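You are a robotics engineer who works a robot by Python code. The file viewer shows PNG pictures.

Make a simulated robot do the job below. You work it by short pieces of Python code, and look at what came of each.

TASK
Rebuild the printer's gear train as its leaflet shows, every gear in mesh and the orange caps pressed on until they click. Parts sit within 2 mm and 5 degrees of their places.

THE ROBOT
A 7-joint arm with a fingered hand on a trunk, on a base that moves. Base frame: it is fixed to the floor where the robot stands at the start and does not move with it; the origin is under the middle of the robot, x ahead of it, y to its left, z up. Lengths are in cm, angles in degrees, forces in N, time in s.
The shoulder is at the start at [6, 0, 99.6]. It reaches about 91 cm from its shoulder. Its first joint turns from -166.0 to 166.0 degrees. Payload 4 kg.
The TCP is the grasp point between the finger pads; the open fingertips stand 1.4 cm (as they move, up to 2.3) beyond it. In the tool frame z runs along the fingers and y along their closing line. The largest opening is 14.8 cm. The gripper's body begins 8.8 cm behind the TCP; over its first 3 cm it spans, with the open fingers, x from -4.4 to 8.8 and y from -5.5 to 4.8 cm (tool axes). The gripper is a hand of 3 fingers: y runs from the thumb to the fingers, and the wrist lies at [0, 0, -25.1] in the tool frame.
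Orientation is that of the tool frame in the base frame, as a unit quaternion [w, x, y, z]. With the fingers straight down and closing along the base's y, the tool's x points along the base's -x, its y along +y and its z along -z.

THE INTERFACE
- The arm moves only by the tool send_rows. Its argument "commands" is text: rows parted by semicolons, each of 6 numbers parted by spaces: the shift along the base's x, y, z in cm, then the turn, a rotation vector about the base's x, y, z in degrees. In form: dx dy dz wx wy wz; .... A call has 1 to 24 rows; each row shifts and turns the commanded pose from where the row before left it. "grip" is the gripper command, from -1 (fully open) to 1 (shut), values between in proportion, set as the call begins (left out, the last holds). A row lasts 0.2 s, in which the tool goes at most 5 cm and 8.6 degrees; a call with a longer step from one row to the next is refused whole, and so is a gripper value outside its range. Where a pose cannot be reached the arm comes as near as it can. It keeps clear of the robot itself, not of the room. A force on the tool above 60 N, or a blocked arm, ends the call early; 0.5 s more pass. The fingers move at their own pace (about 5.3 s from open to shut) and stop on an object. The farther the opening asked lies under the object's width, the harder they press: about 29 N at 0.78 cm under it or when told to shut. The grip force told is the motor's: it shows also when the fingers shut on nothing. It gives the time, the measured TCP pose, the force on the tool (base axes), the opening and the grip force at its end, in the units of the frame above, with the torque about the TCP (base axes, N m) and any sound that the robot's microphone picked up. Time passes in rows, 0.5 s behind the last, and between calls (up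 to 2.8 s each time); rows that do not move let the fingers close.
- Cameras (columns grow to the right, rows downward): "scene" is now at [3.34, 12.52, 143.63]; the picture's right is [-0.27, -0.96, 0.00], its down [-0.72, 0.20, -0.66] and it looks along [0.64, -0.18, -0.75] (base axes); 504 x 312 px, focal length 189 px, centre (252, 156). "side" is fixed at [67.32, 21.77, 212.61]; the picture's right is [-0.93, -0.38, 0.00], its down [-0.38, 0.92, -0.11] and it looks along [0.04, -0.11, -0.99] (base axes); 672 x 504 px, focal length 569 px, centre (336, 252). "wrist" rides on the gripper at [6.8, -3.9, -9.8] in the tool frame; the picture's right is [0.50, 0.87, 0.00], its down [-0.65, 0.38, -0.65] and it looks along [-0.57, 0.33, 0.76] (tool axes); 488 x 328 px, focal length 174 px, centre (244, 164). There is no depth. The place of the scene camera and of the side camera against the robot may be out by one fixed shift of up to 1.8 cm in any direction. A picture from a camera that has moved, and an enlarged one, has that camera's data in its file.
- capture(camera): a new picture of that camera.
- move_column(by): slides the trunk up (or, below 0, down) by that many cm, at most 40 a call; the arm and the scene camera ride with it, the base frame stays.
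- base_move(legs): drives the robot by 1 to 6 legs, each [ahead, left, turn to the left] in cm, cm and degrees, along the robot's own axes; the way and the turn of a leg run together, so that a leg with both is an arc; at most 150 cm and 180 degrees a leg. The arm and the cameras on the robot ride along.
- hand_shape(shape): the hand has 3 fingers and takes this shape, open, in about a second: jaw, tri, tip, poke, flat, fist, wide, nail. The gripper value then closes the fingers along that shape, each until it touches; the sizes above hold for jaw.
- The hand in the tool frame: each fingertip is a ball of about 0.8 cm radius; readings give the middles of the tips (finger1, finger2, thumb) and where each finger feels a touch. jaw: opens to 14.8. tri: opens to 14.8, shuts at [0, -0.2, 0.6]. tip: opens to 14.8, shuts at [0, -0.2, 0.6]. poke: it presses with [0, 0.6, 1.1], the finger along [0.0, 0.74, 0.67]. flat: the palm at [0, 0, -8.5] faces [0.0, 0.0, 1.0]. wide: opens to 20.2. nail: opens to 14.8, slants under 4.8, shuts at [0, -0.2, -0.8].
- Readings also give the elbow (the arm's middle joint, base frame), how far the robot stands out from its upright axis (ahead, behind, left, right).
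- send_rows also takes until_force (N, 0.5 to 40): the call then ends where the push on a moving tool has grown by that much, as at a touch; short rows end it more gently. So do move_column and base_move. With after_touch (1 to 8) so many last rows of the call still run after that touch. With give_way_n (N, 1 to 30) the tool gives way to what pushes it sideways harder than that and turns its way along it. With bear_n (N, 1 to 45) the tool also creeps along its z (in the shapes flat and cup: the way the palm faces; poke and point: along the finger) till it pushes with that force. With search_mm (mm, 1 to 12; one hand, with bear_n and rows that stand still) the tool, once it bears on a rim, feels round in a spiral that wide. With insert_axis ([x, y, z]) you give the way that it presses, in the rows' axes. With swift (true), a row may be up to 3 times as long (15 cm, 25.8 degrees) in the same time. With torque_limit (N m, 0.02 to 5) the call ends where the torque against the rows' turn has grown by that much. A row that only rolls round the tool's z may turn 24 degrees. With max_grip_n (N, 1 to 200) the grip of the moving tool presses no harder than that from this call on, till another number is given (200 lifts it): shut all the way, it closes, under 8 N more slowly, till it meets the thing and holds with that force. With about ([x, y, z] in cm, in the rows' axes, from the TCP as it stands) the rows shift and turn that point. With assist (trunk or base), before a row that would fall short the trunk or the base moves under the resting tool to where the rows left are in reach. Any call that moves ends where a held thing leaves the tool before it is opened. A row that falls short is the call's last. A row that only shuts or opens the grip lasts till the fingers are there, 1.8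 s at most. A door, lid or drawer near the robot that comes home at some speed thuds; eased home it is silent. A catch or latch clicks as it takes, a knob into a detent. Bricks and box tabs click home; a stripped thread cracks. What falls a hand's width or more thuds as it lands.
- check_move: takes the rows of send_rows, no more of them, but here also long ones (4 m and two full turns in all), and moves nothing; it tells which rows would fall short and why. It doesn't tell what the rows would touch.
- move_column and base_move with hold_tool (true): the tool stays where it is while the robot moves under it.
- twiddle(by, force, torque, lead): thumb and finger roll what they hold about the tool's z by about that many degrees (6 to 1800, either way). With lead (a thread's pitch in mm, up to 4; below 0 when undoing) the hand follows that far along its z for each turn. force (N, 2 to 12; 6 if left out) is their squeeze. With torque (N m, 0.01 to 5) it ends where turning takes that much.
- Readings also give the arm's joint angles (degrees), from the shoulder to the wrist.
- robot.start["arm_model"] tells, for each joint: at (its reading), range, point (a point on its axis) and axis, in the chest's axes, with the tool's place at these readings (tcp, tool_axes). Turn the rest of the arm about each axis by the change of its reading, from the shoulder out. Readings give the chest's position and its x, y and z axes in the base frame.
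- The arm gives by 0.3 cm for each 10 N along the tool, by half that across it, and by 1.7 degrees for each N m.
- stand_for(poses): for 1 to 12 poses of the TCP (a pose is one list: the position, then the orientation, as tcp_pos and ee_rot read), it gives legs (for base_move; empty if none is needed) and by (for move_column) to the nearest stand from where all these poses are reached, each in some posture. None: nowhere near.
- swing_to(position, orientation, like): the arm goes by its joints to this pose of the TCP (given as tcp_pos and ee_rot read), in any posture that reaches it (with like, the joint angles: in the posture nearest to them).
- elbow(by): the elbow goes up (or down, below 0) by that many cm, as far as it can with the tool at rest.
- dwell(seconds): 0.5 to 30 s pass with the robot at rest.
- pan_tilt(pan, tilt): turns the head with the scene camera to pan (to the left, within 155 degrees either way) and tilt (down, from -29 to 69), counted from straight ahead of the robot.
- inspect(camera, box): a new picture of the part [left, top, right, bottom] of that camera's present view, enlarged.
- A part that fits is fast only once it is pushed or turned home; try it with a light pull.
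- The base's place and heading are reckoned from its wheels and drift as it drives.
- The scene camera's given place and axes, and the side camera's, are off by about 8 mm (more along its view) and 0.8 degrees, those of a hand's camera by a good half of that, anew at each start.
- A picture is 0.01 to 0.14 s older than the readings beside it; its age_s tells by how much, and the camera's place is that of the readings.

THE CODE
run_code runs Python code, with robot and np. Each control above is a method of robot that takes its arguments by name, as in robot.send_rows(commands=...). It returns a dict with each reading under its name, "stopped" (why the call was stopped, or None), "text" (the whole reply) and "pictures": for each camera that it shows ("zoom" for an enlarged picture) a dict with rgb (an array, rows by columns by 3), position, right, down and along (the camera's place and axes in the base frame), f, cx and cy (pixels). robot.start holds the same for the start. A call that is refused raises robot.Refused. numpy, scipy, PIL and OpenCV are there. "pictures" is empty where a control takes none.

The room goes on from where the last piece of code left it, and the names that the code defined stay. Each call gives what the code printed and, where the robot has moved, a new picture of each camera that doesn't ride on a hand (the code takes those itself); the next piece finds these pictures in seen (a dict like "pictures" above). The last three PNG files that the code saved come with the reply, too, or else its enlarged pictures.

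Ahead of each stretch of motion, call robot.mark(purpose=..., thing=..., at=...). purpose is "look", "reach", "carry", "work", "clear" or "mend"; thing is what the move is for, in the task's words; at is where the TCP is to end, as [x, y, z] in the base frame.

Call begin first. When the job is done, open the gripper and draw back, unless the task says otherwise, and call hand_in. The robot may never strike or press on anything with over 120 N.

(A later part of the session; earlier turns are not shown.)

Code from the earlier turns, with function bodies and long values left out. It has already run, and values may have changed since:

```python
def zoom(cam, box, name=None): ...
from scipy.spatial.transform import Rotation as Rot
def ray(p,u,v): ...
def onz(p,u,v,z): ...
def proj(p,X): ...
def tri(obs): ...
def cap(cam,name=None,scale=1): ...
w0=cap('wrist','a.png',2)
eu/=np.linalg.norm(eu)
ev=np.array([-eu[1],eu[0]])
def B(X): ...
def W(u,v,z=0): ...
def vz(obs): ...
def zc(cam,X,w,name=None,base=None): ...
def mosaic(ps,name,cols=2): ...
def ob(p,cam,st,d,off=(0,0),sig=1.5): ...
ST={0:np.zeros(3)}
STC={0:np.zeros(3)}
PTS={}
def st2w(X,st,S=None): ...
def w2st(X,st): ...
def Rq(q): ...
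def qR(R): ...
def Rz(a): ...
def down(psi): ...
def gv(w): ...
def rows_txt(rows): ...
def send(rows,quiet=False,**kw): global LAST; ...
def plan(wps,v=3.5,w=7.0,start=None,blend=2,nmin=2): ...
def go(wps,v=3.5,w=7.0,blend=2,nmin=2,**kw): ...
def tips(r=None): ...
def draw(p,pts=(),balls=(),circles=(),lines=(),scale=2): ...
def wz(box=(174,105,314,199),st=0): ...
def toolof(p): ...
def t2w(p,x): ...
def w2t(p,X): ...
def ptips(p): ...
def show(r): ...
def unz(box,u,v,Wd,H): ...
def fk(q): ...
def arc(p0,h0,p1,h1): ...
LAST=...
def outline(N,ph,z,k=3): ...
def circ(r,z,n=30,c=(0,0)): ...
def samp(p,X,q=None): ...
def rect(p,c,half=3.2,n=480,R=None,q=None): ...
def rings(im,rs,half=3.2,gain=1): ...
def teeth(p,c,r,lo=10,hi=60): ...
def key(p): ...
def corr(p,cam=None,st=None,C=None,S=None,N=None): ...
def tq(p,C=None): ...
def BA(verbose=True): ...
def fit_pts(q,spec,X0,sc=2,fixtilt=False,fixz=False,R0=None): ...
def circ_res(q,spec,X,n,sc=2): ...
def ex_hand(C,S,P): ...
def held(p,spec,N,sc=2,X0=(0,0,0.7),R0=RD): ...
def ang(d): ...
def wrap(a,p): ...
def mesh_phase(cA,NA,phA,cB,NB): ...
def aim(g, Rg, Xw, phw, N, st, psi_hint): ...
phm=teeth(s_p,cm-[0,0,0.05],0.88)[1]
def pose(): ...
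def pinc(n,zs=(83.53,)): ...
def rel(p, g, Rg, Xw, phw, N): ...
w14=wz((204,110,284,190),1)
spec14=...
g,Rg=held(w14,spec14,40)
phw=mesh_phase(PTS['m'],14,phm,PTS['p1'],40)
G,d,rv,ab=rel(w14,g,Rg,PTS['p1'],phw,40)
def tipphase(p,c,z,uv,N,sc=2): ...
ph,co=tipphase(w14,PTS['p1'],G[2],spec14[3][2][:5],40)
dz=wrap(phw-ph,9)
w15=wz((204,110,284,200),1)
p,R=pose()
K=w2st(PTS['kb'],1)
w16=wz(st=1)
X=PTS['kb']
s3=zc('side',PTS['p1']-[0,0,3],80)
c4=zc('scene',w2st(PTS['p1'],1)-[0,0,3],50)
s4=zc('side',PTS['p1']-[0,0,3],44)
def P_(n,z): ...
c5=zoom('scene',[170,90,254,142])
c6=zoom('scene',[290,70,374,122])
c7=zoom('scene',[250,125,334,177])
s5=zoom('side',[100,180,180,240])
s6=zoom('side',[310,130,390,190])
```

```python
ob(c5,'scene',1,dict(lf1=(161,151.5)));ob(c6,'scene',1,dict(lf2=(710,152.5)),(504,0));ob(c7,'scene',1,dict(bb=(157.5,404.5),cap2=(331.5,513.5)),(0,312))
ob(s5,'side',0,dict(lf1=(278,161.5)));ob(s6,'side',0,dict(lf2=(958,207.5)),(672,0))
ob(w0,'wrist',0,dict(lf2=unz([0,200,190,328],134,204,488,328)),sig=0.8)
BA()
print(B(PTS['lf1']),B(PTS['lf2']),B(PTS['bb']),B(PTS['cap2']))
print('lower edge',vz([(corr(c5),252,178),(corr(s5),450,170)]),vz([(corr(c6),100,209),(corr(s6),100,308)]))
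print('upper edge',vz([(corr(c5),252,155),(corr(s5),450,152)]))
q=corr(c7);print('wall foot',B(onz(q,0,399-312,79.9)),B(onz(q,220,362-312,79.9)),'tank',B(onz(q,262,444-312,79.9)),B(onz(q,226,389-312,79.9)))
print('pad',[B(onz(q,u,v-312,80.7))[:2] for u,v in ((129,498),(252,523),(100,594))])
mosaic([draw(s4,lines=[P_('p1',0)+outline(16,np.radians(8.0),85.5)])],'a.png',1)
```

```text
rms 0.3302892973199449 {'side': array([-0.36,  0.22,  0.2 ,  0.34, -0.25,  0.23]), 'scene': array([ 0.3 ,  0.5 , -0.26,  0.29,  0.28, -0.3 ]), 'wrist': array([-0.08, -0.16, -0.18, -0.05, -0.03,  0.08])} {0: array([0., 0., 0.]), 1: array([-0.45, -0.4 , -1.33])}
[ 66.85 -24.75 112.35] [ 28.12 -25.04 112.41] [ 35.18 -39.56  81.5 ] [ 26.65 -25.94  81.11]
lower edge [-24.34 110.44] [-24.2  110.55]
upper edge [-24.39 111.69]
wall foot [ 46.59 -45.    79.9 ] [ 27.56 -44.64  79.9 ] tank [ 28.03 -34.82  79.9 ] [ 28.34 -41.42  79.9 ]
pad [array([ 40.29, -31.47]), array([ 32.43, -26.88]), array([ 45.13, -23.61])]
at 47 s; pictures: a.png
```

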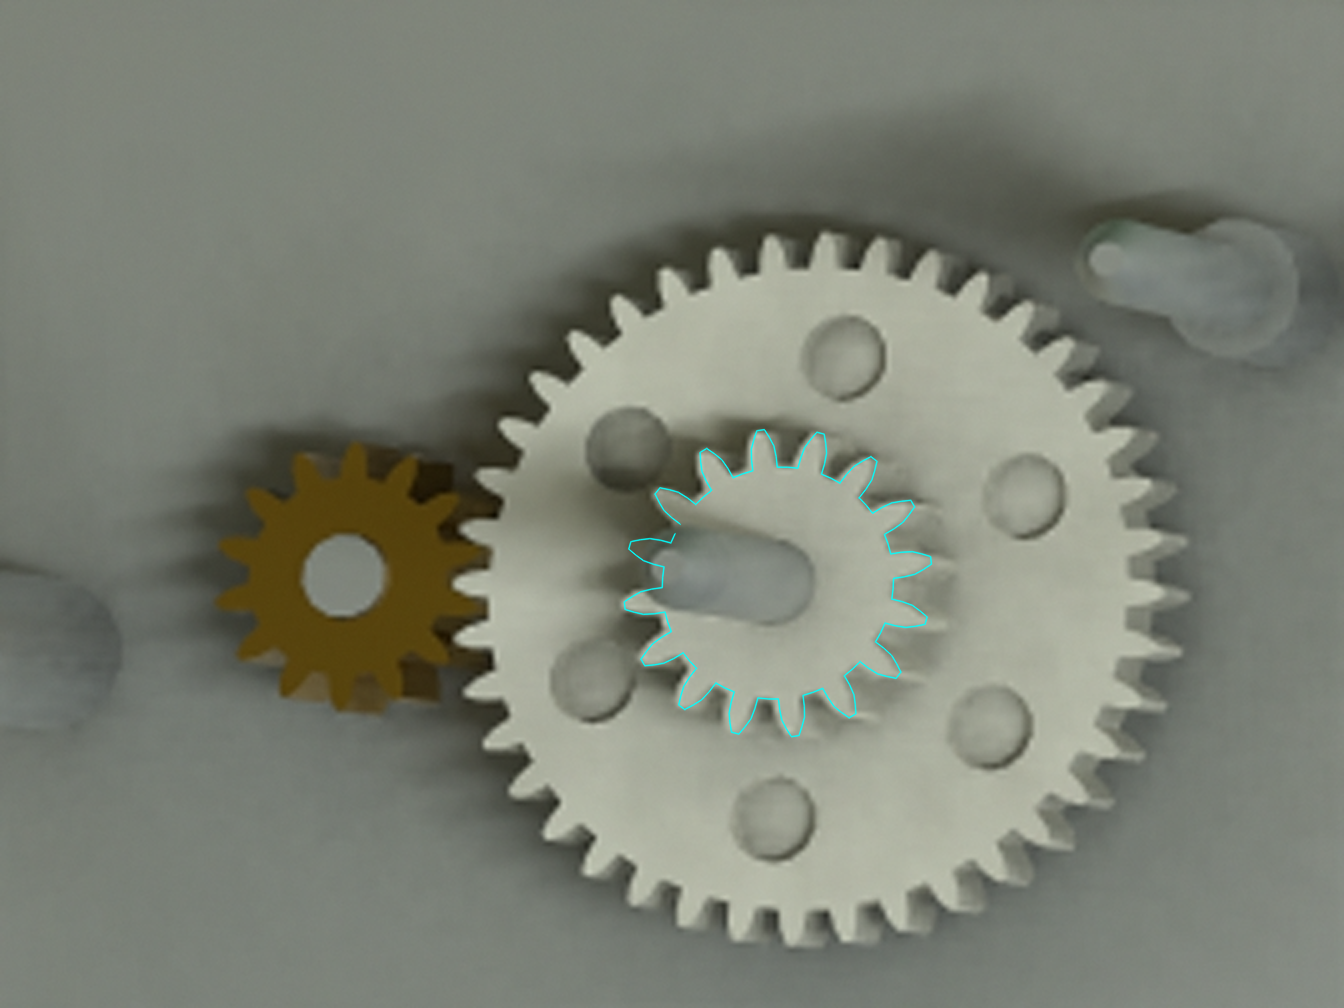

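```python
ph_wp=8.0
def tool_w(p):
    q=corr(p);t=tq(p);Mw=np.array([q['right'],q['down'],q['along']]).T;Mt=np.array([t['right'],t['down'],t['along']]).T
    R=Rot.from_matrix(Mw@Mt.T);return q['position']-R.apply(t['position']),R
d=Rz(-ST[1][2]).apply(PTS['kb']-tool_w(w16)[0]);print(d)
send([[d[0]/2,d[1]/2,-0.5,0,0,0]]*2+[[0,0,-0.5,0,0,0]]*3+[[0,0,-0.2,0,0,0]]*5,until_force=3)
if LAST['stopped'] and LAST['tcp_pos'][2]<81.0:
    send([[0]*6]*5,grip=1,max_grip_n=5,bear_n=4)
    send([[0,0,0.4,0,0,0]]+[[0,0,0.8,0,0,0]]*4)
w17=wz((194,105,294,195),1)
def bright(im,g=0.55): return (255*(im/255.)**g).astype(np.uint8)
mosaic([bright(draw(w17))],'a.png',1)
```

```text
[-0.02  0.01 -2.15]
t: 49.3
tcp_pos: [119.01, 46.03, 80.62]
ee_rot: [0.0, 0.644, 0.765, -0.001]
contact_force: [1.1, -0.8, 2.6]
torque: [-0.05, -0.01, 0.0]
grip_width: 3.47
finger_force: 0.0
shape: nail
fingertips: [[2.24, 1.29, -0.81], [-2.26, 1.26, -0.83], [0.02, -2.53, -0.82]]
touch: [-, [-1.71, 1.05, 0.01], [0.04, -2.46, 0.05]]
joint angles: [-66.2, 30.7, -7.3, 106.1, 5.2, 43.7, -8.3]
elbow: [94.32, 45.0, 126.9]
robot x, y, heading: [70.49, 46.36, -54.7]
stopped in row 10: the force on the tool changed by as much as was asked; the commanded pose now lies on the row's line, as far along as the tool got
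t: 51.3
tcp_pos: [119.25, 45.93, 80.46]
ee_rot: [0.0, 0.644, 0.765, -0.001]
contact_force: [0.7, 0.6, 3.1]
mean force: [0.36, 0.03, 2.63]
torque: [-0.02, 0.02, -0.01]
grip_width: 2.3
finger_force: 5.4
shape: nail
fingertips: [[1.58, 0.97, -0.93], [-1.59, 0.97, -0.92], [-0.01, -1.85, -0.91]]
touch: [[1.21, 0.6, -0.83], [-1.17, 0.58, -0.72], [0.02, -1.54, -0.66]]
joint angles: [-66.1, 30.8, -7.3, 106.1, 5.3, 43.6, -8.3]
elbow: [94.33, 45.46, 126.55]
robot x, y, heading: [70.49, 46.36, -54.7]
t: 52.7
tcp_pos: [119.12, 45.91, 84.12]
ee_rot: [0.0, 0.644, 0.765, -0.001]
contact_force: [-0.2, 0.5, -0.2]
torque: [0.01, 0.01, 0.02]
grip_width: 2.25
finger_force: 4.8
shape: nail
fingertips: [[1.58, 0.97, -0.93], [-1.59, 0.97, -0.92], [0.04, -2.0, -0.92]]
touch: [[1.12, 0.6, -0.95], [-1.07, 0.63, -0.79], [0.01, -1.21, -0.93]]
joint angles: [-66.2, 27.1, -7.4, 104.8, 4.4, 48.5, -7.7]
elbow: [92.47, 44.89, 128.1]
robot x, y, heading: [70.49, 46.36, -54.7]
at 53 s; pictures: scene, side, a.png
```

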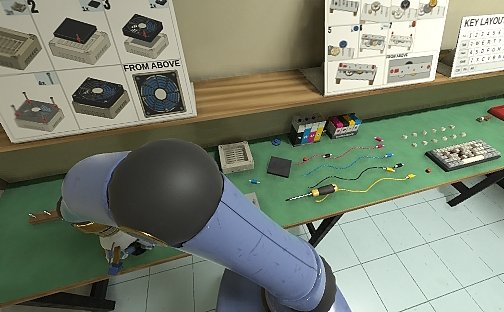

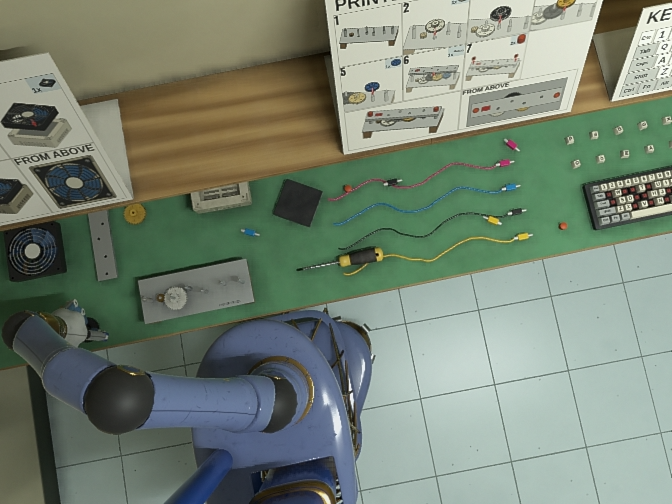

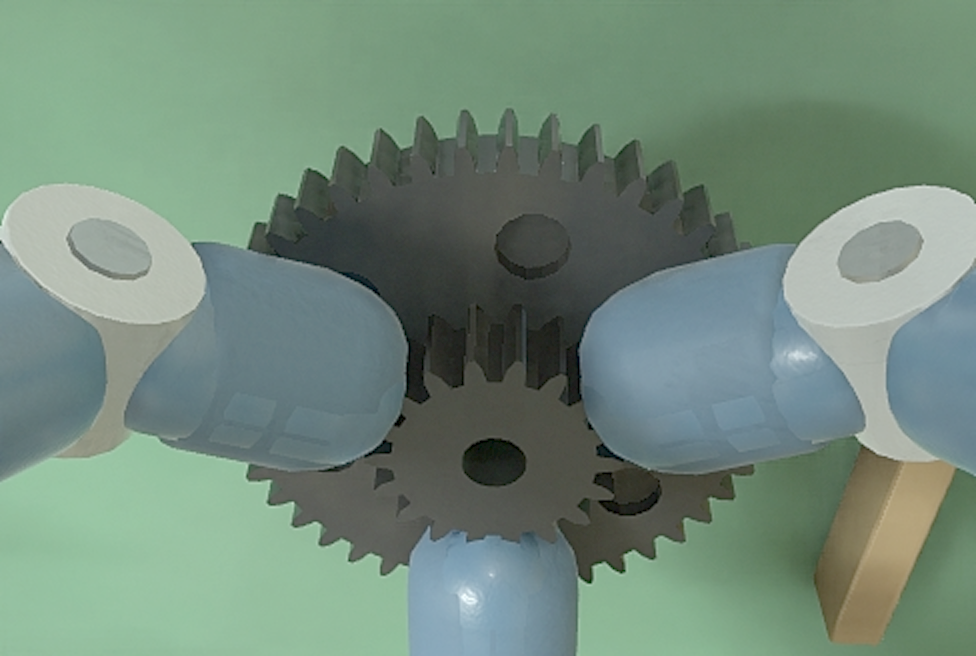

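```python
spec17=[(0,1.6,[(494,462.5)]),(1.87,0.7,[(532.5,245.5)]),(2.85,0.7,[(464,149),(507,146),(550,150),(269,504),(293,527),(320,545),(352,561),(385,576),(589,583),(622,573),(654,558),(683,540),(711,521),(734,498)]),(2.85,0,[(465,109),(509,108),(554,113),(597,124),(637,140),(672,161),(701,186),(421,116),(379,128),(341,146),(307,169)]),(1.225,1.6,[(474,362),(520,361),(565,372),(432,373),(366,461),(375,490),(398,517),(614,497),(592,523)])]
g,Rg=held(w17,spec17,44)
phk=mesh_phase(PTS['p1'],16,ph_wp,PTS['p2'],44)
P,Rt=aim(g,Rg,PTS['p2']+[0,0,2.0],phk,44,1,down(-145));print(P,(Rt*down(-145).inv()).as_rotvec(degrees=True))
psi=-145+(Rt*down(-145).inv()).as_rotvec(degrees=True)[2]
robot.mark(purpose='carry',thing='black gear',at=[P[0],P[1],85.4])
p,R=pose()
go([(p+[-2,-2,7.5],down(-92)),(P+[1,1,.6],down(psi+4)),(P,down(psi))],v=2.6,w=6.5,blend=1.4)
w18=wz((184,95,304,195),1);print(tool_w(w18)[0])
mosaic([bright(draw(w18,circles=[(P_('p2',83.53),0.48),(P_('p2',84.7),0.48)],pts=[PTS[n] for n in ('p0','p1','p3','p4','p5')]))],'a.png',1)
w18f=wz((120,30,370,198),1)
mosaic([draw(w18f,pts=[PTS[n] for n in ('p0','p1','p3','p4','p5')])],'b.png',1)
```

```text
held [-0.02  0.02  0.68 -0.94  0.2 ] rms 0.012618340861737073 coh 0.9682450173816585
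[101.87  28.35  90.78] [0.64 0.72 1.88]
t: 55.7
tcp_pos: [101.7, 28.34, 90.7]
ee_rot: [-0.002, 0.948, 0.317, 0.001]
contact_force: [-0.5, 0.4, -0.4]
torque: [-0.03, 0.0, 0.02]
grip_width: 2.15
finger_force: 5.0
shape: nail
fingertips: [[1.59, 0.91, -0.78], [-1.51, 0.89, -0.77], [0.02, -1.78, -0.88]]
touch: [[1.09, 0.6, -0.81], [-1.0, 0.55, -0.8], [0.04, -1.12, -0.84]]
joint angles: [-53.1, -1.0, -24.0, 130.0, -0.2, 51.0, 27.6]
elbow: [77.06, 40.01, 133.37]
robot x, y, heading: [70.49, 46.36, -54.7]
[101.35  28.08  90.55]
at 56 s; pictures: scene, side, a.png, b.png
```

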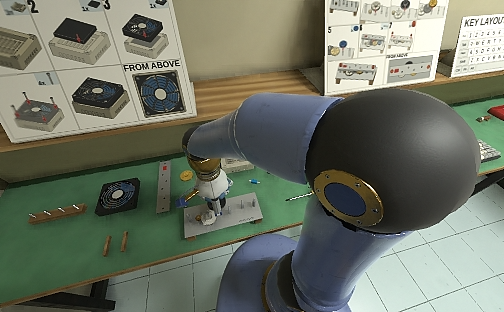

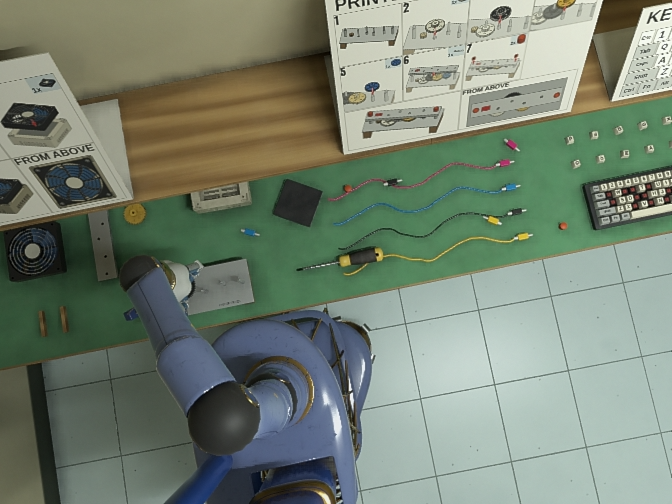

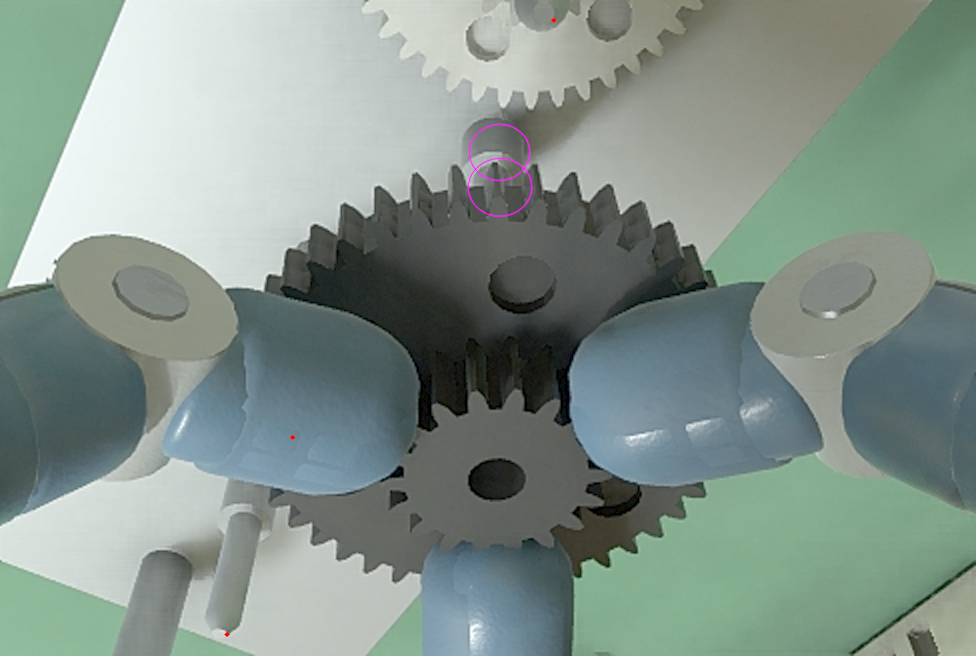

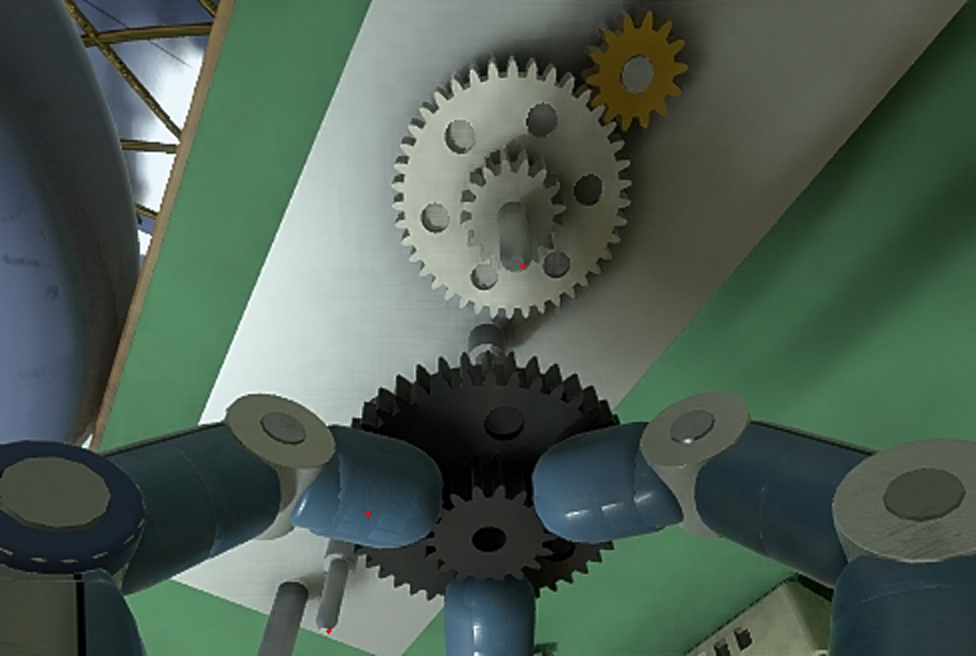

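```python
ob(w18,'wrist',1,dict(p1=(543/2,13/2),p4=(219/2,630/2)),sig=1.2);ob(w18f,'wrist',1,dict(m=(637.5/2,74/2)),sig=0.7)
BA()
spec18=[(0,1.6,[(497,479)]),(1.87,0.7,[(522,284.5)]),(2.85,0.7,[(270,503),(291,526),(313,545),(338,561),(365,573),(397,582),(578,578),(606,567),(636,553),(662,535),(686,517),(705,495)]),(2.85,0,[(455,165),(494,163),(534,165),(573,172),(608,185),(641,201),(668,223),(416,173),(378,186),(345,203),(315,225)]),(1.225,1.6,[(474,391),(516,391),(557,399),(434,403)])]
g,Rg=held(w18,spec18,44)
phk=mesh_phase(PTS['p1'],16,ph_wp,PTS['p2'],44)
G,d,rv,ab=rel(w18,g,Rg,PTS['p2'],phk,44);print(G,d,rv)
print([np.linalg.norm((PTS[a]-PTS[b])[:2]) for a,b in (('m','p1'),('p1','p2'),('p2','p3'),('p3','p4'))])
mosaic([bright(draw(w18,circles=[(P_('p2',83.53),0.5),(P_('p2',84.7),0.5)],pts=[PTS[n] for n in ('p0','p1','p3','p4','p5')]))],'a.png',1)
```

```text
rms 0.3277039424993822 {'side': array([-0.34,  0.25,  0.27,  0.35, -0.25,  0.24]), 'scene': array([ 0.28,  0.52, -0.27,  0.27,  0.29, -0.28]), 'wrist': array([-0.06, -0.16, -0.18, -0.04, -0.03,  0.1 ])} {0: array([0., 0., 0.]), 1: array([-0.48, -0.46, -1.31])}
held [-0.06 -0.04  0.77  2.95 -0.77] rms 0.009684406984855691 coh 0.9692264243723461
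[101.3   27.95  89.8 ] [ 0.04 -0.05 -1.7 ] [-2.07 -2.43 -0.99]
[np.float64(3.3965249521658465), np.float64(3.7889821715162895), np.float64(3.6042466427472735), np.float64(4.520532521657582)]
at 56 s; pictures: a.png
```

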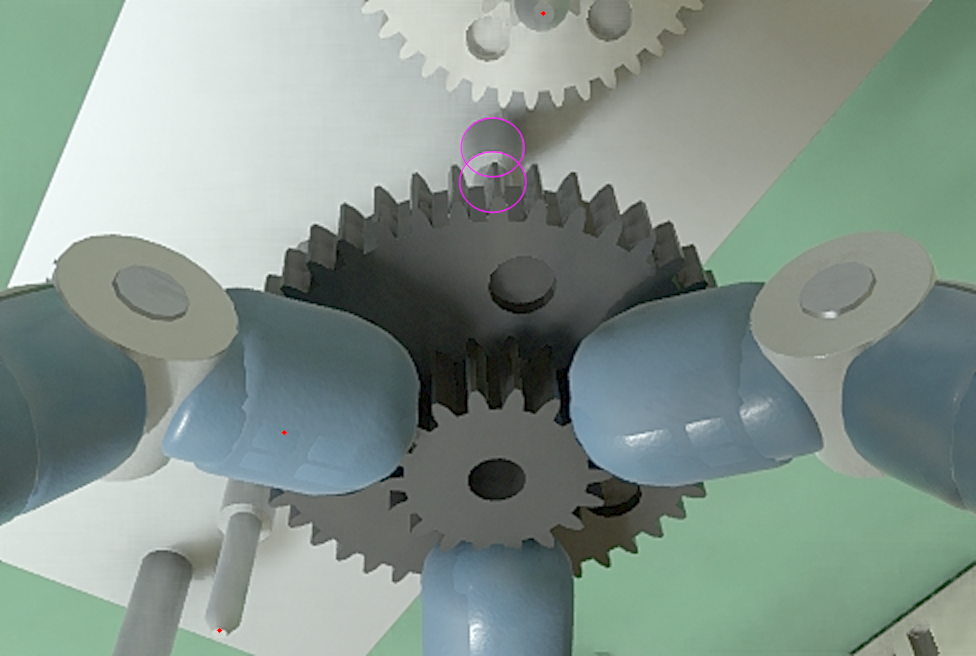

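```python
send([[d[0]/2,d[1]/2,-0.65,rv[0]/4,rv[1]/4,rv[2]/2]]*2+[[0,0,-0.25,0,0,0]]*5+[[0,0,-0.35,0,0,0]]*3,until_force=3.5)
w19=wz((194,105,294,205),1);print(tool_w(w19)[0])
mosaic([bright(draw(w19,pts=[PTS[n] for n in ('p1','p2','p3','p4')]))],'a.png',1)
```

```text
t: 58.1
tcp_pos: [101.84, 28.29, 88.25]
ee_rot: [0.012, 0.95, 0.311, 0.006]
contact_force: [-0.3, -0.7, 0.6]
torque: [-0.02, 0.0, 0.02]
grip_width: 2.16
finger_force: 4.5
shape: nail
fingertips: [[1.5, 0.8, -0.88], [-1.51, 0.81, -0.87], [0.04, -1.9, -0.84]]
touch: [[1.01, 0.63, -0.24], [-1.0, 0.62, -0.45], [-0.04, -1.3, -0.64]]
joint angles: [-52.9, 1.0, -23.5, 133.2, -0.2, 44.5, 28.6]
elbow: [78.12, 40.23, 133.38]
robot x, y, heading: [70.49, 46.36, -54.7]
stopped in row 9: the force on the tool changed by as much as was asked; the commanded pose now lies on the row's line, as far along as the tool got
[101.49  27.83  88.09]
at 58 s; pictures: scene, side, a.png
```

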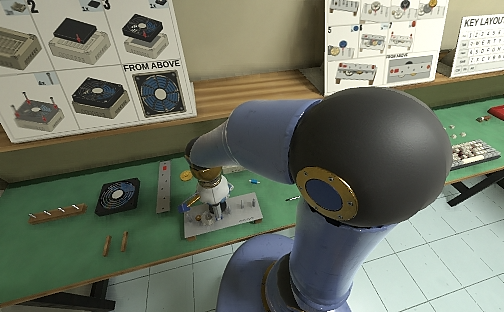

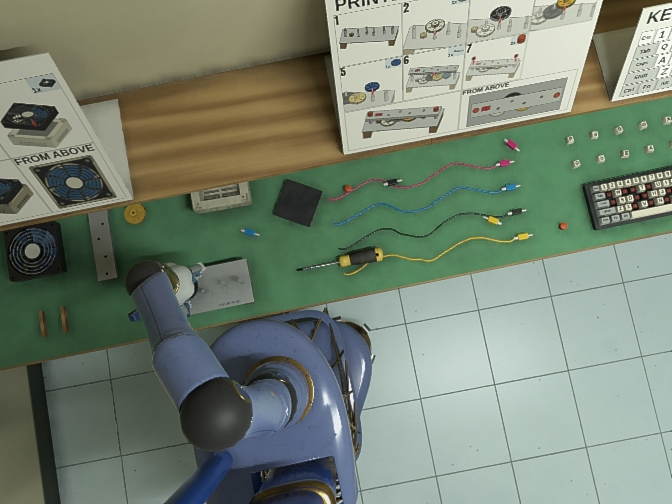

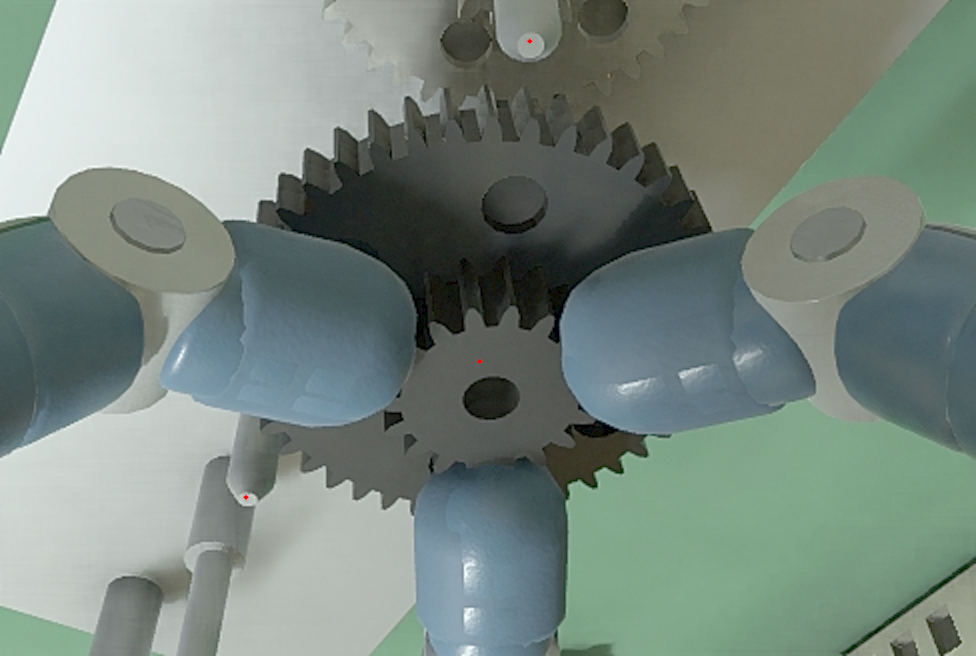

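```python
ob(w19,'wrist',1,dict(p1=(530.5/2,45.5/2),p3=(247/2,499/2)),sig=1.0)
BA()
spec19=[(0,1.6,[(491,398)]),(1.87,0.7,[(515,204.5)]),(2.85,0.7,[(280,454),(301,472),(326,487),(354,500),(384,509),(566,497),(596,488),(623,473),(647,456),(454,120),(493,116),(533,118),(572,125)]),(2.85,0,[(447,88),(486,85),(525,86),(562,93),(598,106),(629,122),(656,144),(408,96),(371,109),(336,128),(305,150),(279,175)]),(1.225,1.6,[(472,309),(513,307),(553,316),(433,322)])]
g,Rg=held(w19,spec19,44)
G,d,rv,ab=rel(w19,g,Rg,PTS['p2'],phk,44);print(G,d,rv,PTS['p2'])
T,R=tool_w(w19);print('top',G+(R*Rg).apply([0,0,1.6]),'tool',T)
```

```text
rms 0.32456363278778716 {'side': array([-0.34,  0.24,  0.26,  0.35, -0.25,  0.24]), 'scene': array([ 0.29,  0.52, -0.27,  0.27,  0.29, -0.28]), 'wrist': array([-0.07, -0.16, -0.19, -0.05, -0.03,  0.1 ])} {0: array([0., 0., 0.]), 1: array([-0.47, -0.46, -1.31])}
held [-0.12 -0.17  0.96  5.3  -3.13] rms 0.010518839937417151 coh 0.9857899599386024
[101.32  27.92  87.12] [ 0.02 -0.03  0.99] [-1.3 -4.6  1. ] [101.34  27.89  88.11]
top [101.45  27.88  88.71] tool [101.5   27.86  88.08]
at 58 s; pictures: none, as the robot has not moved
```

```python
send([[-0.13,0.02,0,0,0,0.5]]+[[0,0,-0.25,0,0,0.1]]*5,until_force=4)
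w20=wz((194,105,294,205),1);print(tool_w(w20)[0])
mosaic([bright(draw(w20,pts=[PTS[n] for n in ('p1','p2','p3','p4')]))],'a.png',1)
```

```text
t: 59.8
tcp_pos: [101.68, 28.27, 86.95]
ee_rot: [0.011, 0.949, 0.315, 0.006]
contact_force: [1.7, 0.8, -1.2]
torque: [0.0, -0.02, -0.01]
grip_width: 2.09
finger_force: 3.5
shape: nail
fingertips: [[1.62, 0.85, -0.92], [-1.43, 0.8, -0.87], [-0.05, -1.77, -0.92]]
touch: [[1.15, 0.57, -0.22], [-1.06, 0.42, -0.23], [0.08, -1.26, -0.16]]
joint angles: [-52.4, 2.3, -23.6, 134.4, 0.7, 42.0, 27.0]
elbow: [79.09, 39.9, 133.13]
robot x, y, heading: [70.49, 46.36, -54.7]
[101.27  27.88  86.94]
at 60 s; pictures: scene, side, a.png
```

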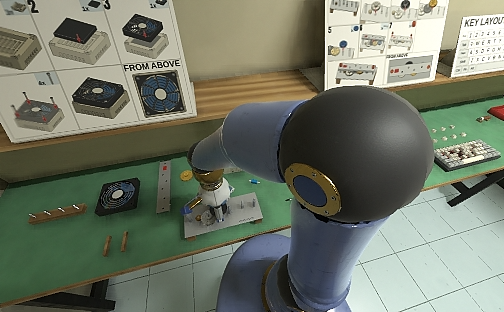

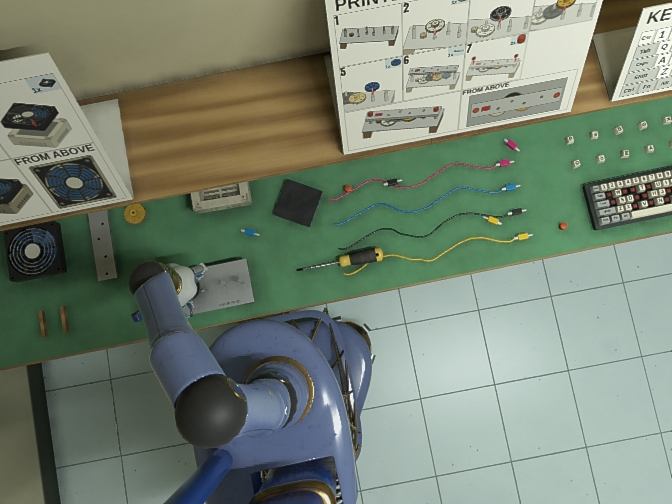

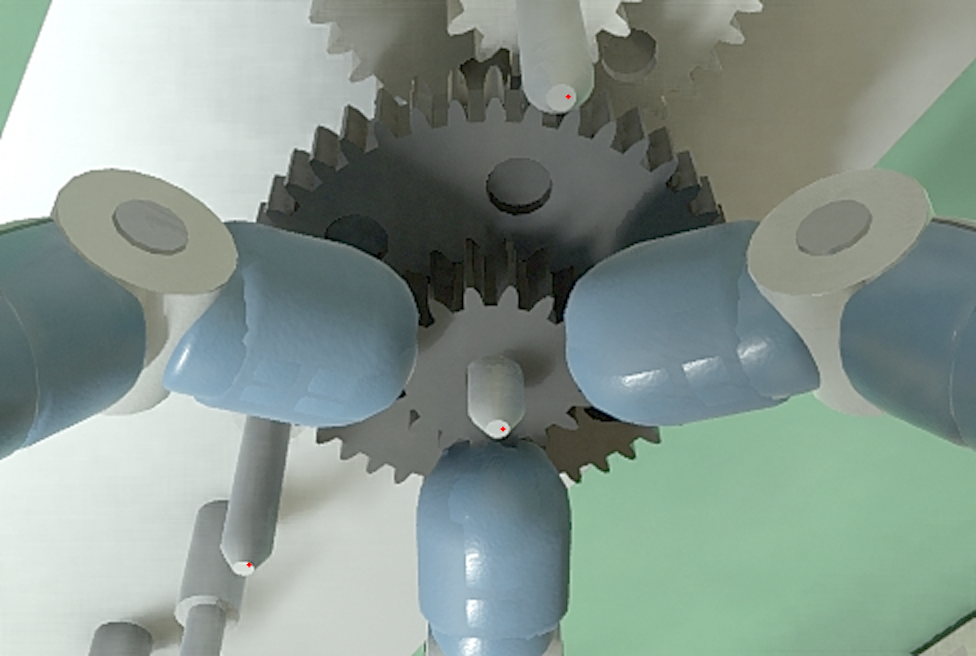

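```python
ob(w20,'wrist',1,dict(p1=(561/2,98/2),p2=(498/2,429/2),p3=(245/2,568/2)),sig=1.0)
BA(False)
zt=85.68+0.7
spec20=[(0,1.6,[(495,376)]),(1.87,0.7,[(519,186)]),(2.85,0.7,[(316,445),(340,460),(368,474),(397,483),(577,483),(607,473),(635,460),(661,443),(415,107),(454,100),(494,98),(574,108),(612,121)]),(1.225,1.6,[(470,287),(511,286),(551,296),(432,299)])]
g,Rg=held(w20,spec20,44)
phk=mesh_phase(PTS['p1'],16,ph_wp,PTS['p2'],44)
G,d,rv,ab=rel(w20,g,Rg,PTS['p2'],phk,44);print(G,d,rv)
print('white pinion',tipphase(w20,PTS['p1'],85.5,[(480,62),(448,30),(627,36)],16))
ph,co=tipphase(w20,PTS['p2'],G[2]+.7,[(415,107),(454,100),(494,98),(574,108)],44);dz=wrap(phk-ph,360/44);print(ph,co,dz)
assert abs(dz)<2
send([[0.03,0.02,-0.03,0,0,dz]]+[[0,0,-0.15,0,0,0]]*11,until_force=3.5)
w21=wz((194,95,294,215),1);print(tool_w(w21)[0])
mosaic([bright(draw(w21,pts=[PTS[n] for n in ('p1','p2','p3','p4')],circles=[(P_('p2',85.4),2.85),(P_('p2',86.3),1.225)]))],'a.png',1)
```

```text
held [ 0.03 -0.07  1.25  1.14 -0.68] rms 0.01234825579762718 coh 0.9471459194722771
[101.32  27.89  85.68] [ 0.01 -0.    2.42] [ 0.64 -0.14 -0.86]
white pinion (np.float64(7.429479418241564), np.float64(0.9461371631591756))
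-0.2965110588920156 0.9667979584040008 -1.561919863045321
t: 62.1
tcp_pos: [101.77, 28.32, 86.06]
ee_rot: [0.011, 0.953, 0.303, 0.006]
contact_force: [0.2, 0.0, 2.3]
torque: [0.06, 0.01, -0.01]
grip_width: 1.98
finger_force: 4.4
shape: nail
fingertips: [[1.47, 0.81, -0.87], [-1.52, 0.82, -0.79], [-0.05, -1.77, -0.92]]
touch: [[1.17, 0.59, -0.2], [-0.96, 0.49, -0.21], [0.04, -1.11, -0.1]]
joint angles: [-52.2, 3.8, -23.4, 135.0, 1.5, 40.1, 27.7]
elbow: [79.85, 39.9, 133.03]
robot x, y, heading: [70.49, 46.36, -54.7]
stopped in row 9: the force on the tool changed by as much as was asked; the commanded pose now lies on the row's line, as far along as the tool got
[101.27  27.86  85.98]
at 62 s; pictures: scene, side, a.png
```

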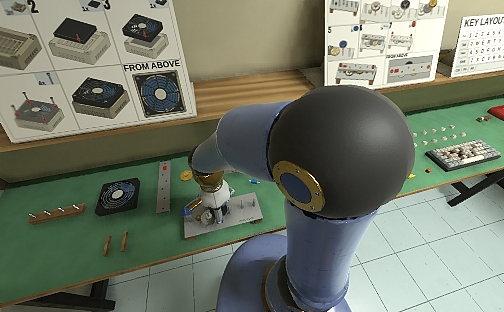

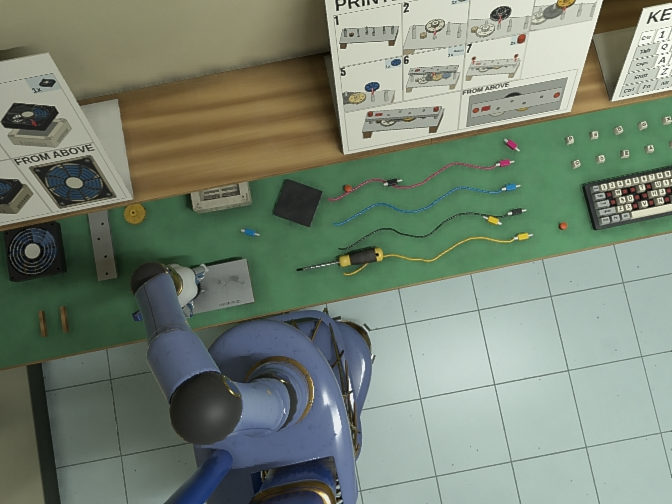

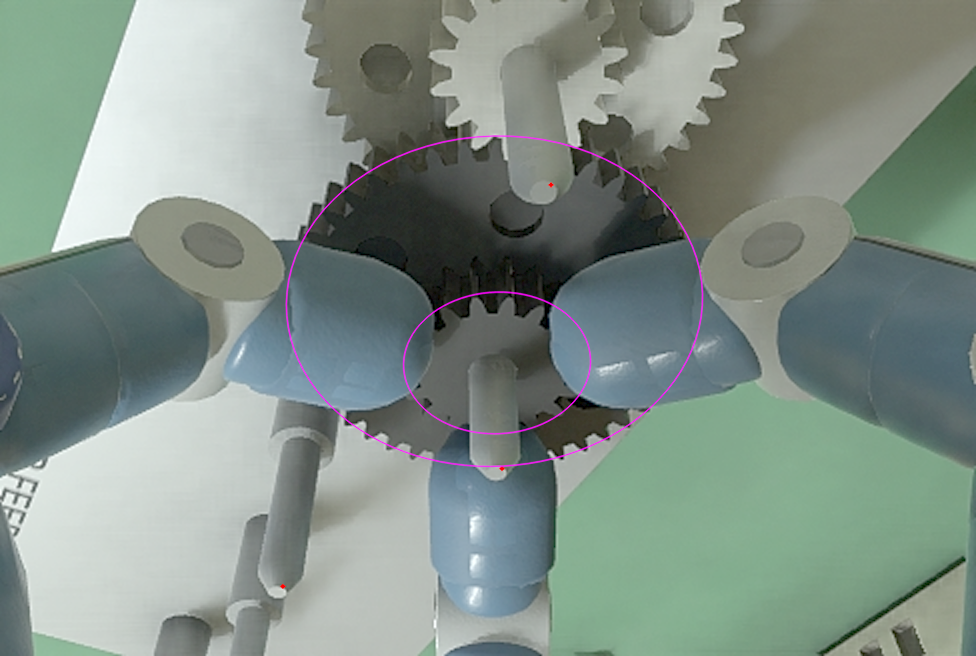

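```python
ob(w21,'wrist',1,dict(p1=(543/2,192/2),p2=(497/2,473/2),p3=(279/2,592/2)),sig=1.0)
p,R=pose()
robot.mark(purpose='clear',thing='black gear',at=[p[0],p[1],91])
send([[0]*6]*2,grip=gv(3.3),quiet=True); print(LAST['grip_width'],LAST.get('touch'))
U3=np.array([*eu,0]);V3=np.array([*ev,0])
def ori(cam_az,tilt=0,st=1):
    # camera at bench angle cam_az; wrist leaning toward the aisle by tilt
    return Rz(-ST[st][2])*Rot.from_rotvec(-U3*tilt,degrees=True)*down(cam_az-176.19)
def Ws(u,v,z,st=1): return w2st(W(u,v,z),st)
print(B(W(0,0,0)+Rz(ST[1][2]).apply(ori(90,25).apply([0,0,-25.1]))))
Y=B(PTS['yb'])
robot.mark(purpose='reach',thing='yellow gear',at=list(Ws(Y[0],Y[1],80.6)))
go([([p[0],p[1],91.5],None),(Ws(77,-20,91.0),ori(90,22))],v=2.2,blend=1.2)
w22=cap('wrist','a.png',2);w22['cam']='wrist';w22['st']=1
s7=zoom('side',[200,290,320,380]);s7['cam']='side'
s8=zc('side',P_('p2',86),50);s8['cam']='side'
mosaic([s7,bright(s8['rgb'])],'b.png')
c8=zoom('scene',[190,200,370,312],'c.png')
```

```text
3.21 None
[ 0.   10.61 22.75]
t: 66.5
tcp_pos: [116.19, 26.38, 91.04]
ee_rot: [0.187, 0.662, 0.724, -0.041]
contact_force: [0.7, 0.8, 0.8]
torque: [0.0, -0.03, -0.03]
grip_width: 3.21
finger_force: 0.0
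shape: nail
fingertips: [[2.16, 1.23, -0.8], [-2.13, 1.19, -0.8], [0.02, -2.45, -0.77]]
joint angles: [-55.5, 11.2, -14.0, 118.4, -20.5, 35.9, -2.7]
elbow: [84.39, 40.69, 132.01]
robot x, y, heading: [70.49, 46.36, -54.7]
at 67 s; pictures: scene, side, a.png, b.png, c.png
```

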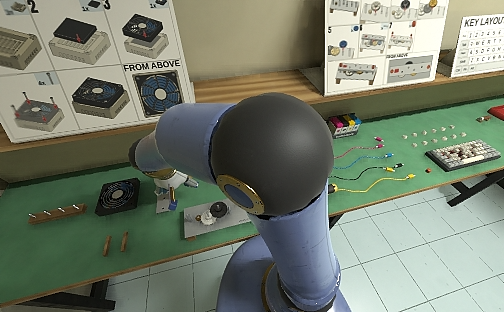

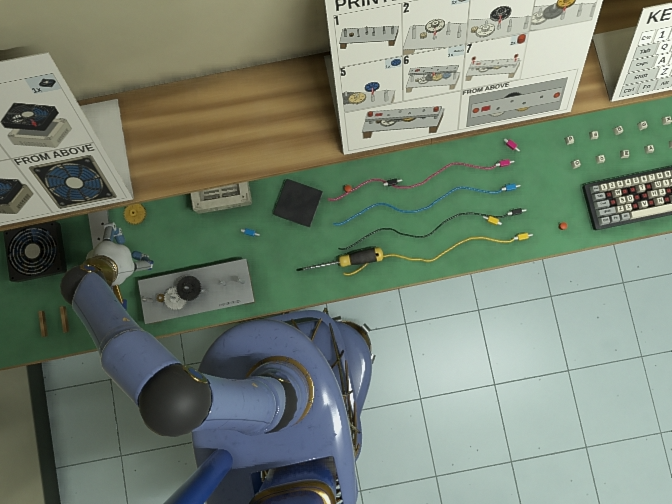

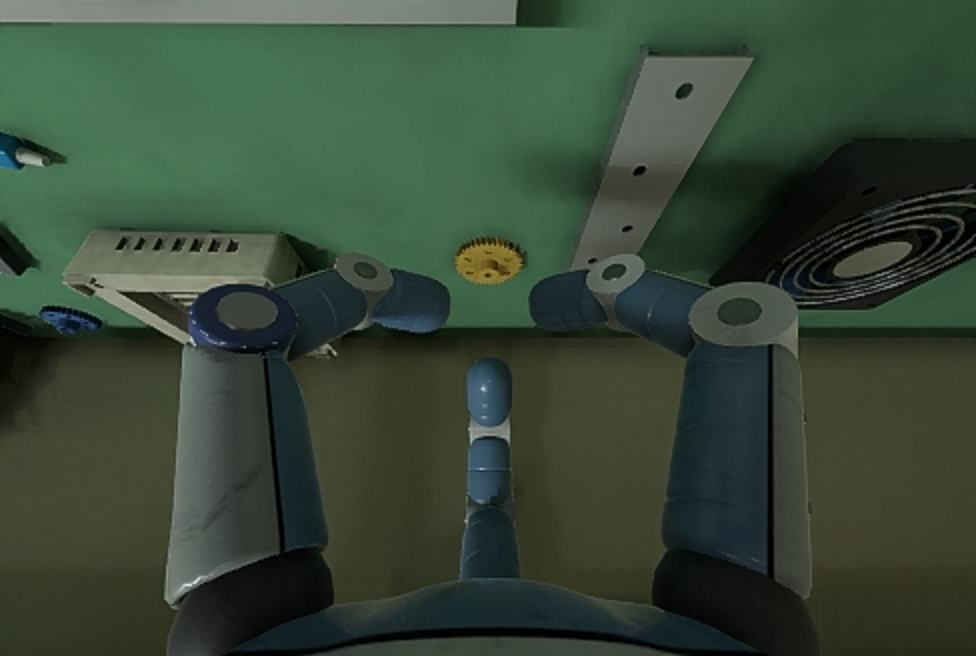

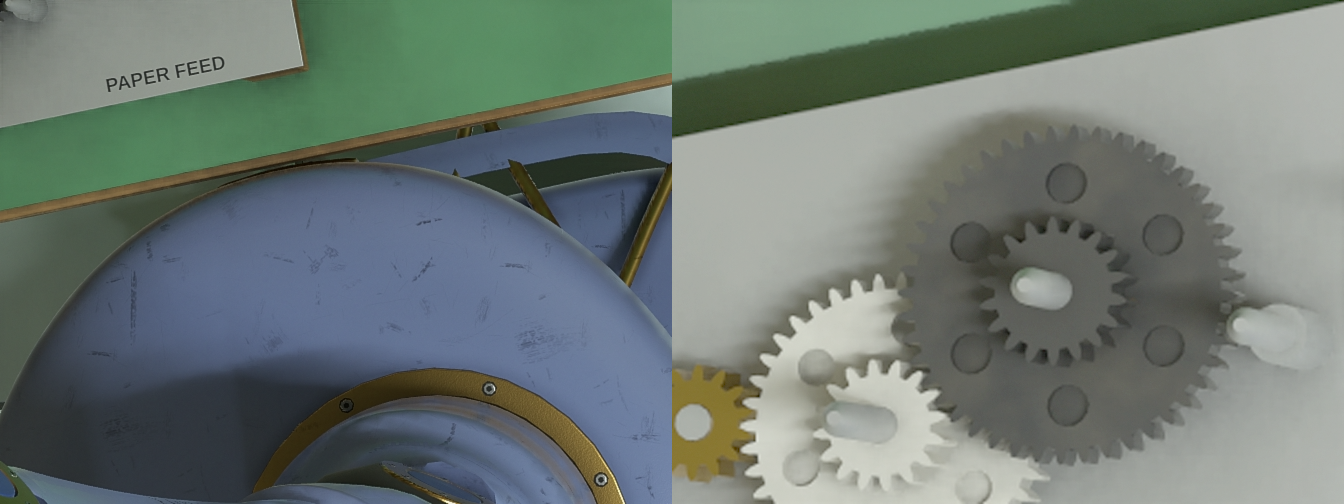

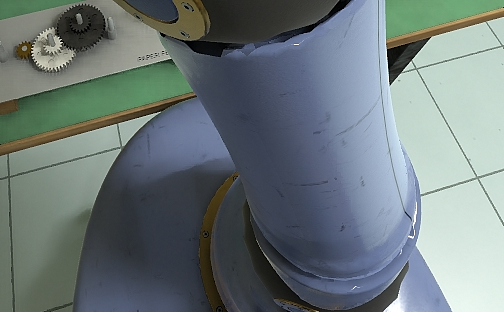

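```python
ph_kp=teeth(s8,P_('p2',86.32),1.1);print(ph_kp,teeth(s8,P_('p2',86.32),1.05))
w22a=wz((210,100,280,147),1);w22b=wz((240,0,400,140),1)
p,R=pose();print(p)
LAST=robot.base_move(legs=[[-2.0,0,0]],hold_tool=True);show(LAST)
LAST=robot.move_column(by=-20,hold_tool=True);print(LAST['text'])
robot.mark(purpose='look',thing='yellow gear under the shelf',at=list(p))
LAST=robot.pan_tilt(pan=0,tilt=33)
ST[2]=ST[1].copy();STC[2]=STC[1].copy()
w23a=wz((210,100,280,147),2);w23b=wz((240,0,400,140),2)
mosaic([w22a,w22b,w23a,w23b],'a.png')
```

```text
(np.int64(18), np.float64(14.248991780298123)) (np.int64(18), np.float64(14.31554603429321))
[116.28  26.3   91.02]
t: 67.8
tcp_pos: [116.16, 26.38, 91.05]
ee_rot: [0.187, 0.663, 0.724, -0.04]
contact_force: [0.4, -1.2, 0.8]
torque: [0.0, 0.01, 0.03]
grip_width: 3.21
finger_force: 0.1
shape: nail
fingertips: [[2.16, 1.23, -0.8], [-2.13, 1.19, -0.8], [0.02, -2.45, -0.77]]
joint angles: [-53.1, 13.4, -13.9, 115.4, -18.6, 35.8, -6.2]
elbow: [84.43, 42.16, 131.67]
robot x, y, heading: [69.79, 47.82, -54.5]
t: 71.3
tcp_pos: [116.22, 26.25, 91.16]
ee_rot: [0.187, 0.663, 0.724, -0.04]
contact_force: [-0.6, 0.4, 0.5]
torque: [0.01, 0.03, -0.01]
grip_width: 3.21
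finger_force: 0.0
shape: nail
fingertips: [[2.16, 1.23, -0.8], [-2.13, 1.19, -0.8], [0.02, -2.45, -0.77]]
joint angles: [-53.2, 4.4, -13.3, 89.5, -13.8, 69.4, -16.8]
elbow: [79.22, 41.97, 112.78]
trunk travel left (down, up): [-23.1, 35.9]
robot x, y, heading: [69.8, 47.81, -54.5]
stands out: [50.1, 31.5, 32.4, 31.3]
chest position: [69.68, 48.08, 79.78]
chest axes: [[0.5781, -0.816, 0.0], [0.816, 0.5781, -0.0001], [0.0, 0.0001, 1.0]]
head pan, tilt: [-15.5, 48.7]
at 72 s; pictures: scene, side, a.png
```

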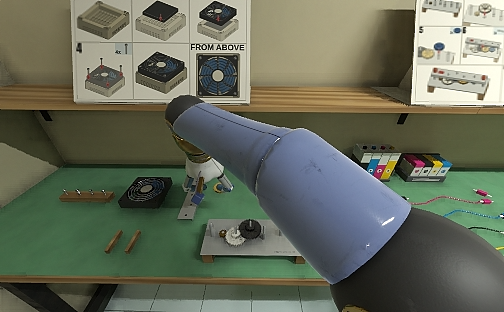

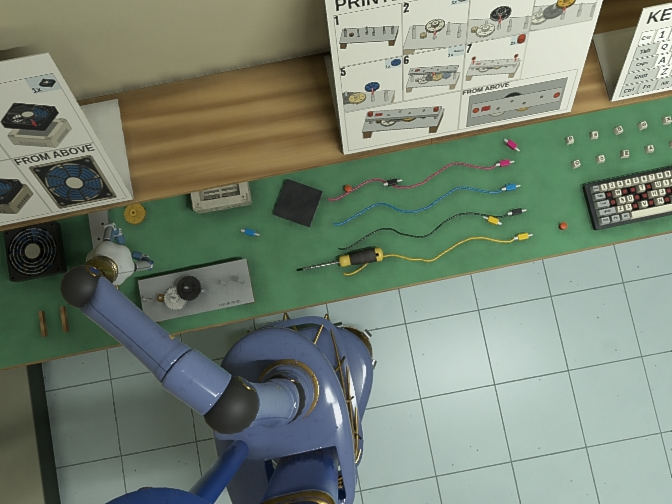

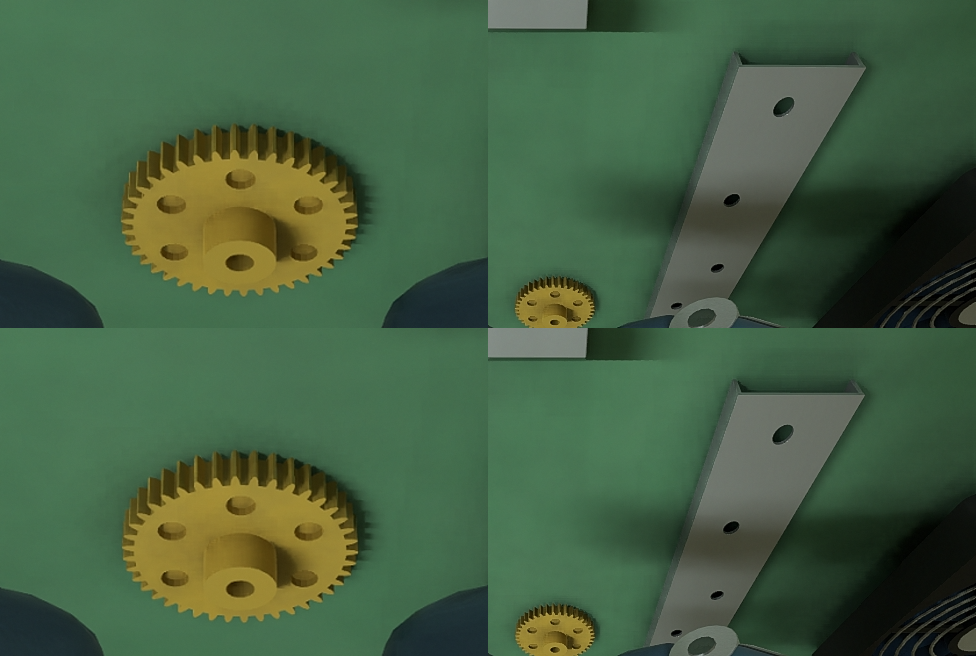

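```python
ob(w22a,'wrist',1,dict(yb=(239.5,262.5)));ob(w23a,'wrist',2,dict(yb=(240,589)),(0,328))
ob(w22b,'wrist',1,dict(c1=(587,28.5),h5=(783.5,106.5),h4=(731.5,200),h3=(717,268)),(488,0),sig=1)
ob(w23b,'wrist',2,dict(c1=(586.5,357.5),h5=(783,434.5),h4=(731,527.5),h3=(717,595)),(488,328),sig=1)
def arm(r=None,st=2):
    r=LAST if r is None else r
    pts,t,R=fk(r['joint angles']);A=np.array(r['chest axes']).T
    pts=pts@A.T+r['chest position'];t=A@t+r['chest position']
    return st2w(pts+(np.array(r['tcp_pos'])-t),st)
p,R=pose();wr=st2w(p+R.apply([0,0,-25.1]),2);print(B(wr),[B(x) for x in arm()[3:6]])
c9=zoom('scene',[150,80,234,132]);c9['cam']='scene';c9['st']=2
c10=zoom('scene',[190,205,310,279]);c11=zoom('scene',[370,85,454,137]);c12=zoom('scene',[215,80,299,132])
s9=zc('side',wr,100);s9['cam']='side'
mosaic([draw(c9,balls=[(wr,4.1)],scale=1),c10,c11,c12],'a.png');mosaic([draw(s9,balls=[(wr,4.1)],scale=1)],'b.png',1)
q=corr(seen['scene'],'scene',2)
def onv(q,u,v,vv):
    o,d=ray(q,u,v);return B(o+d*(vv-B(o)[1])/(d@V3))
print(onv(q,47,121,-44.5),onv(q,401,124,-44.5))
```

```text
[ 76.91 -10.57 114.34] [array([ 55.87,  14.29, 112.94]), array([ 62.73,   6.24, 115.86]), array([ 76.86, -10.54, 114.34])]
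[140.67 -44.5   99.32] [ 11.96 -44.5   99.18]
at 72 s; pictures: a.png, b.png
```

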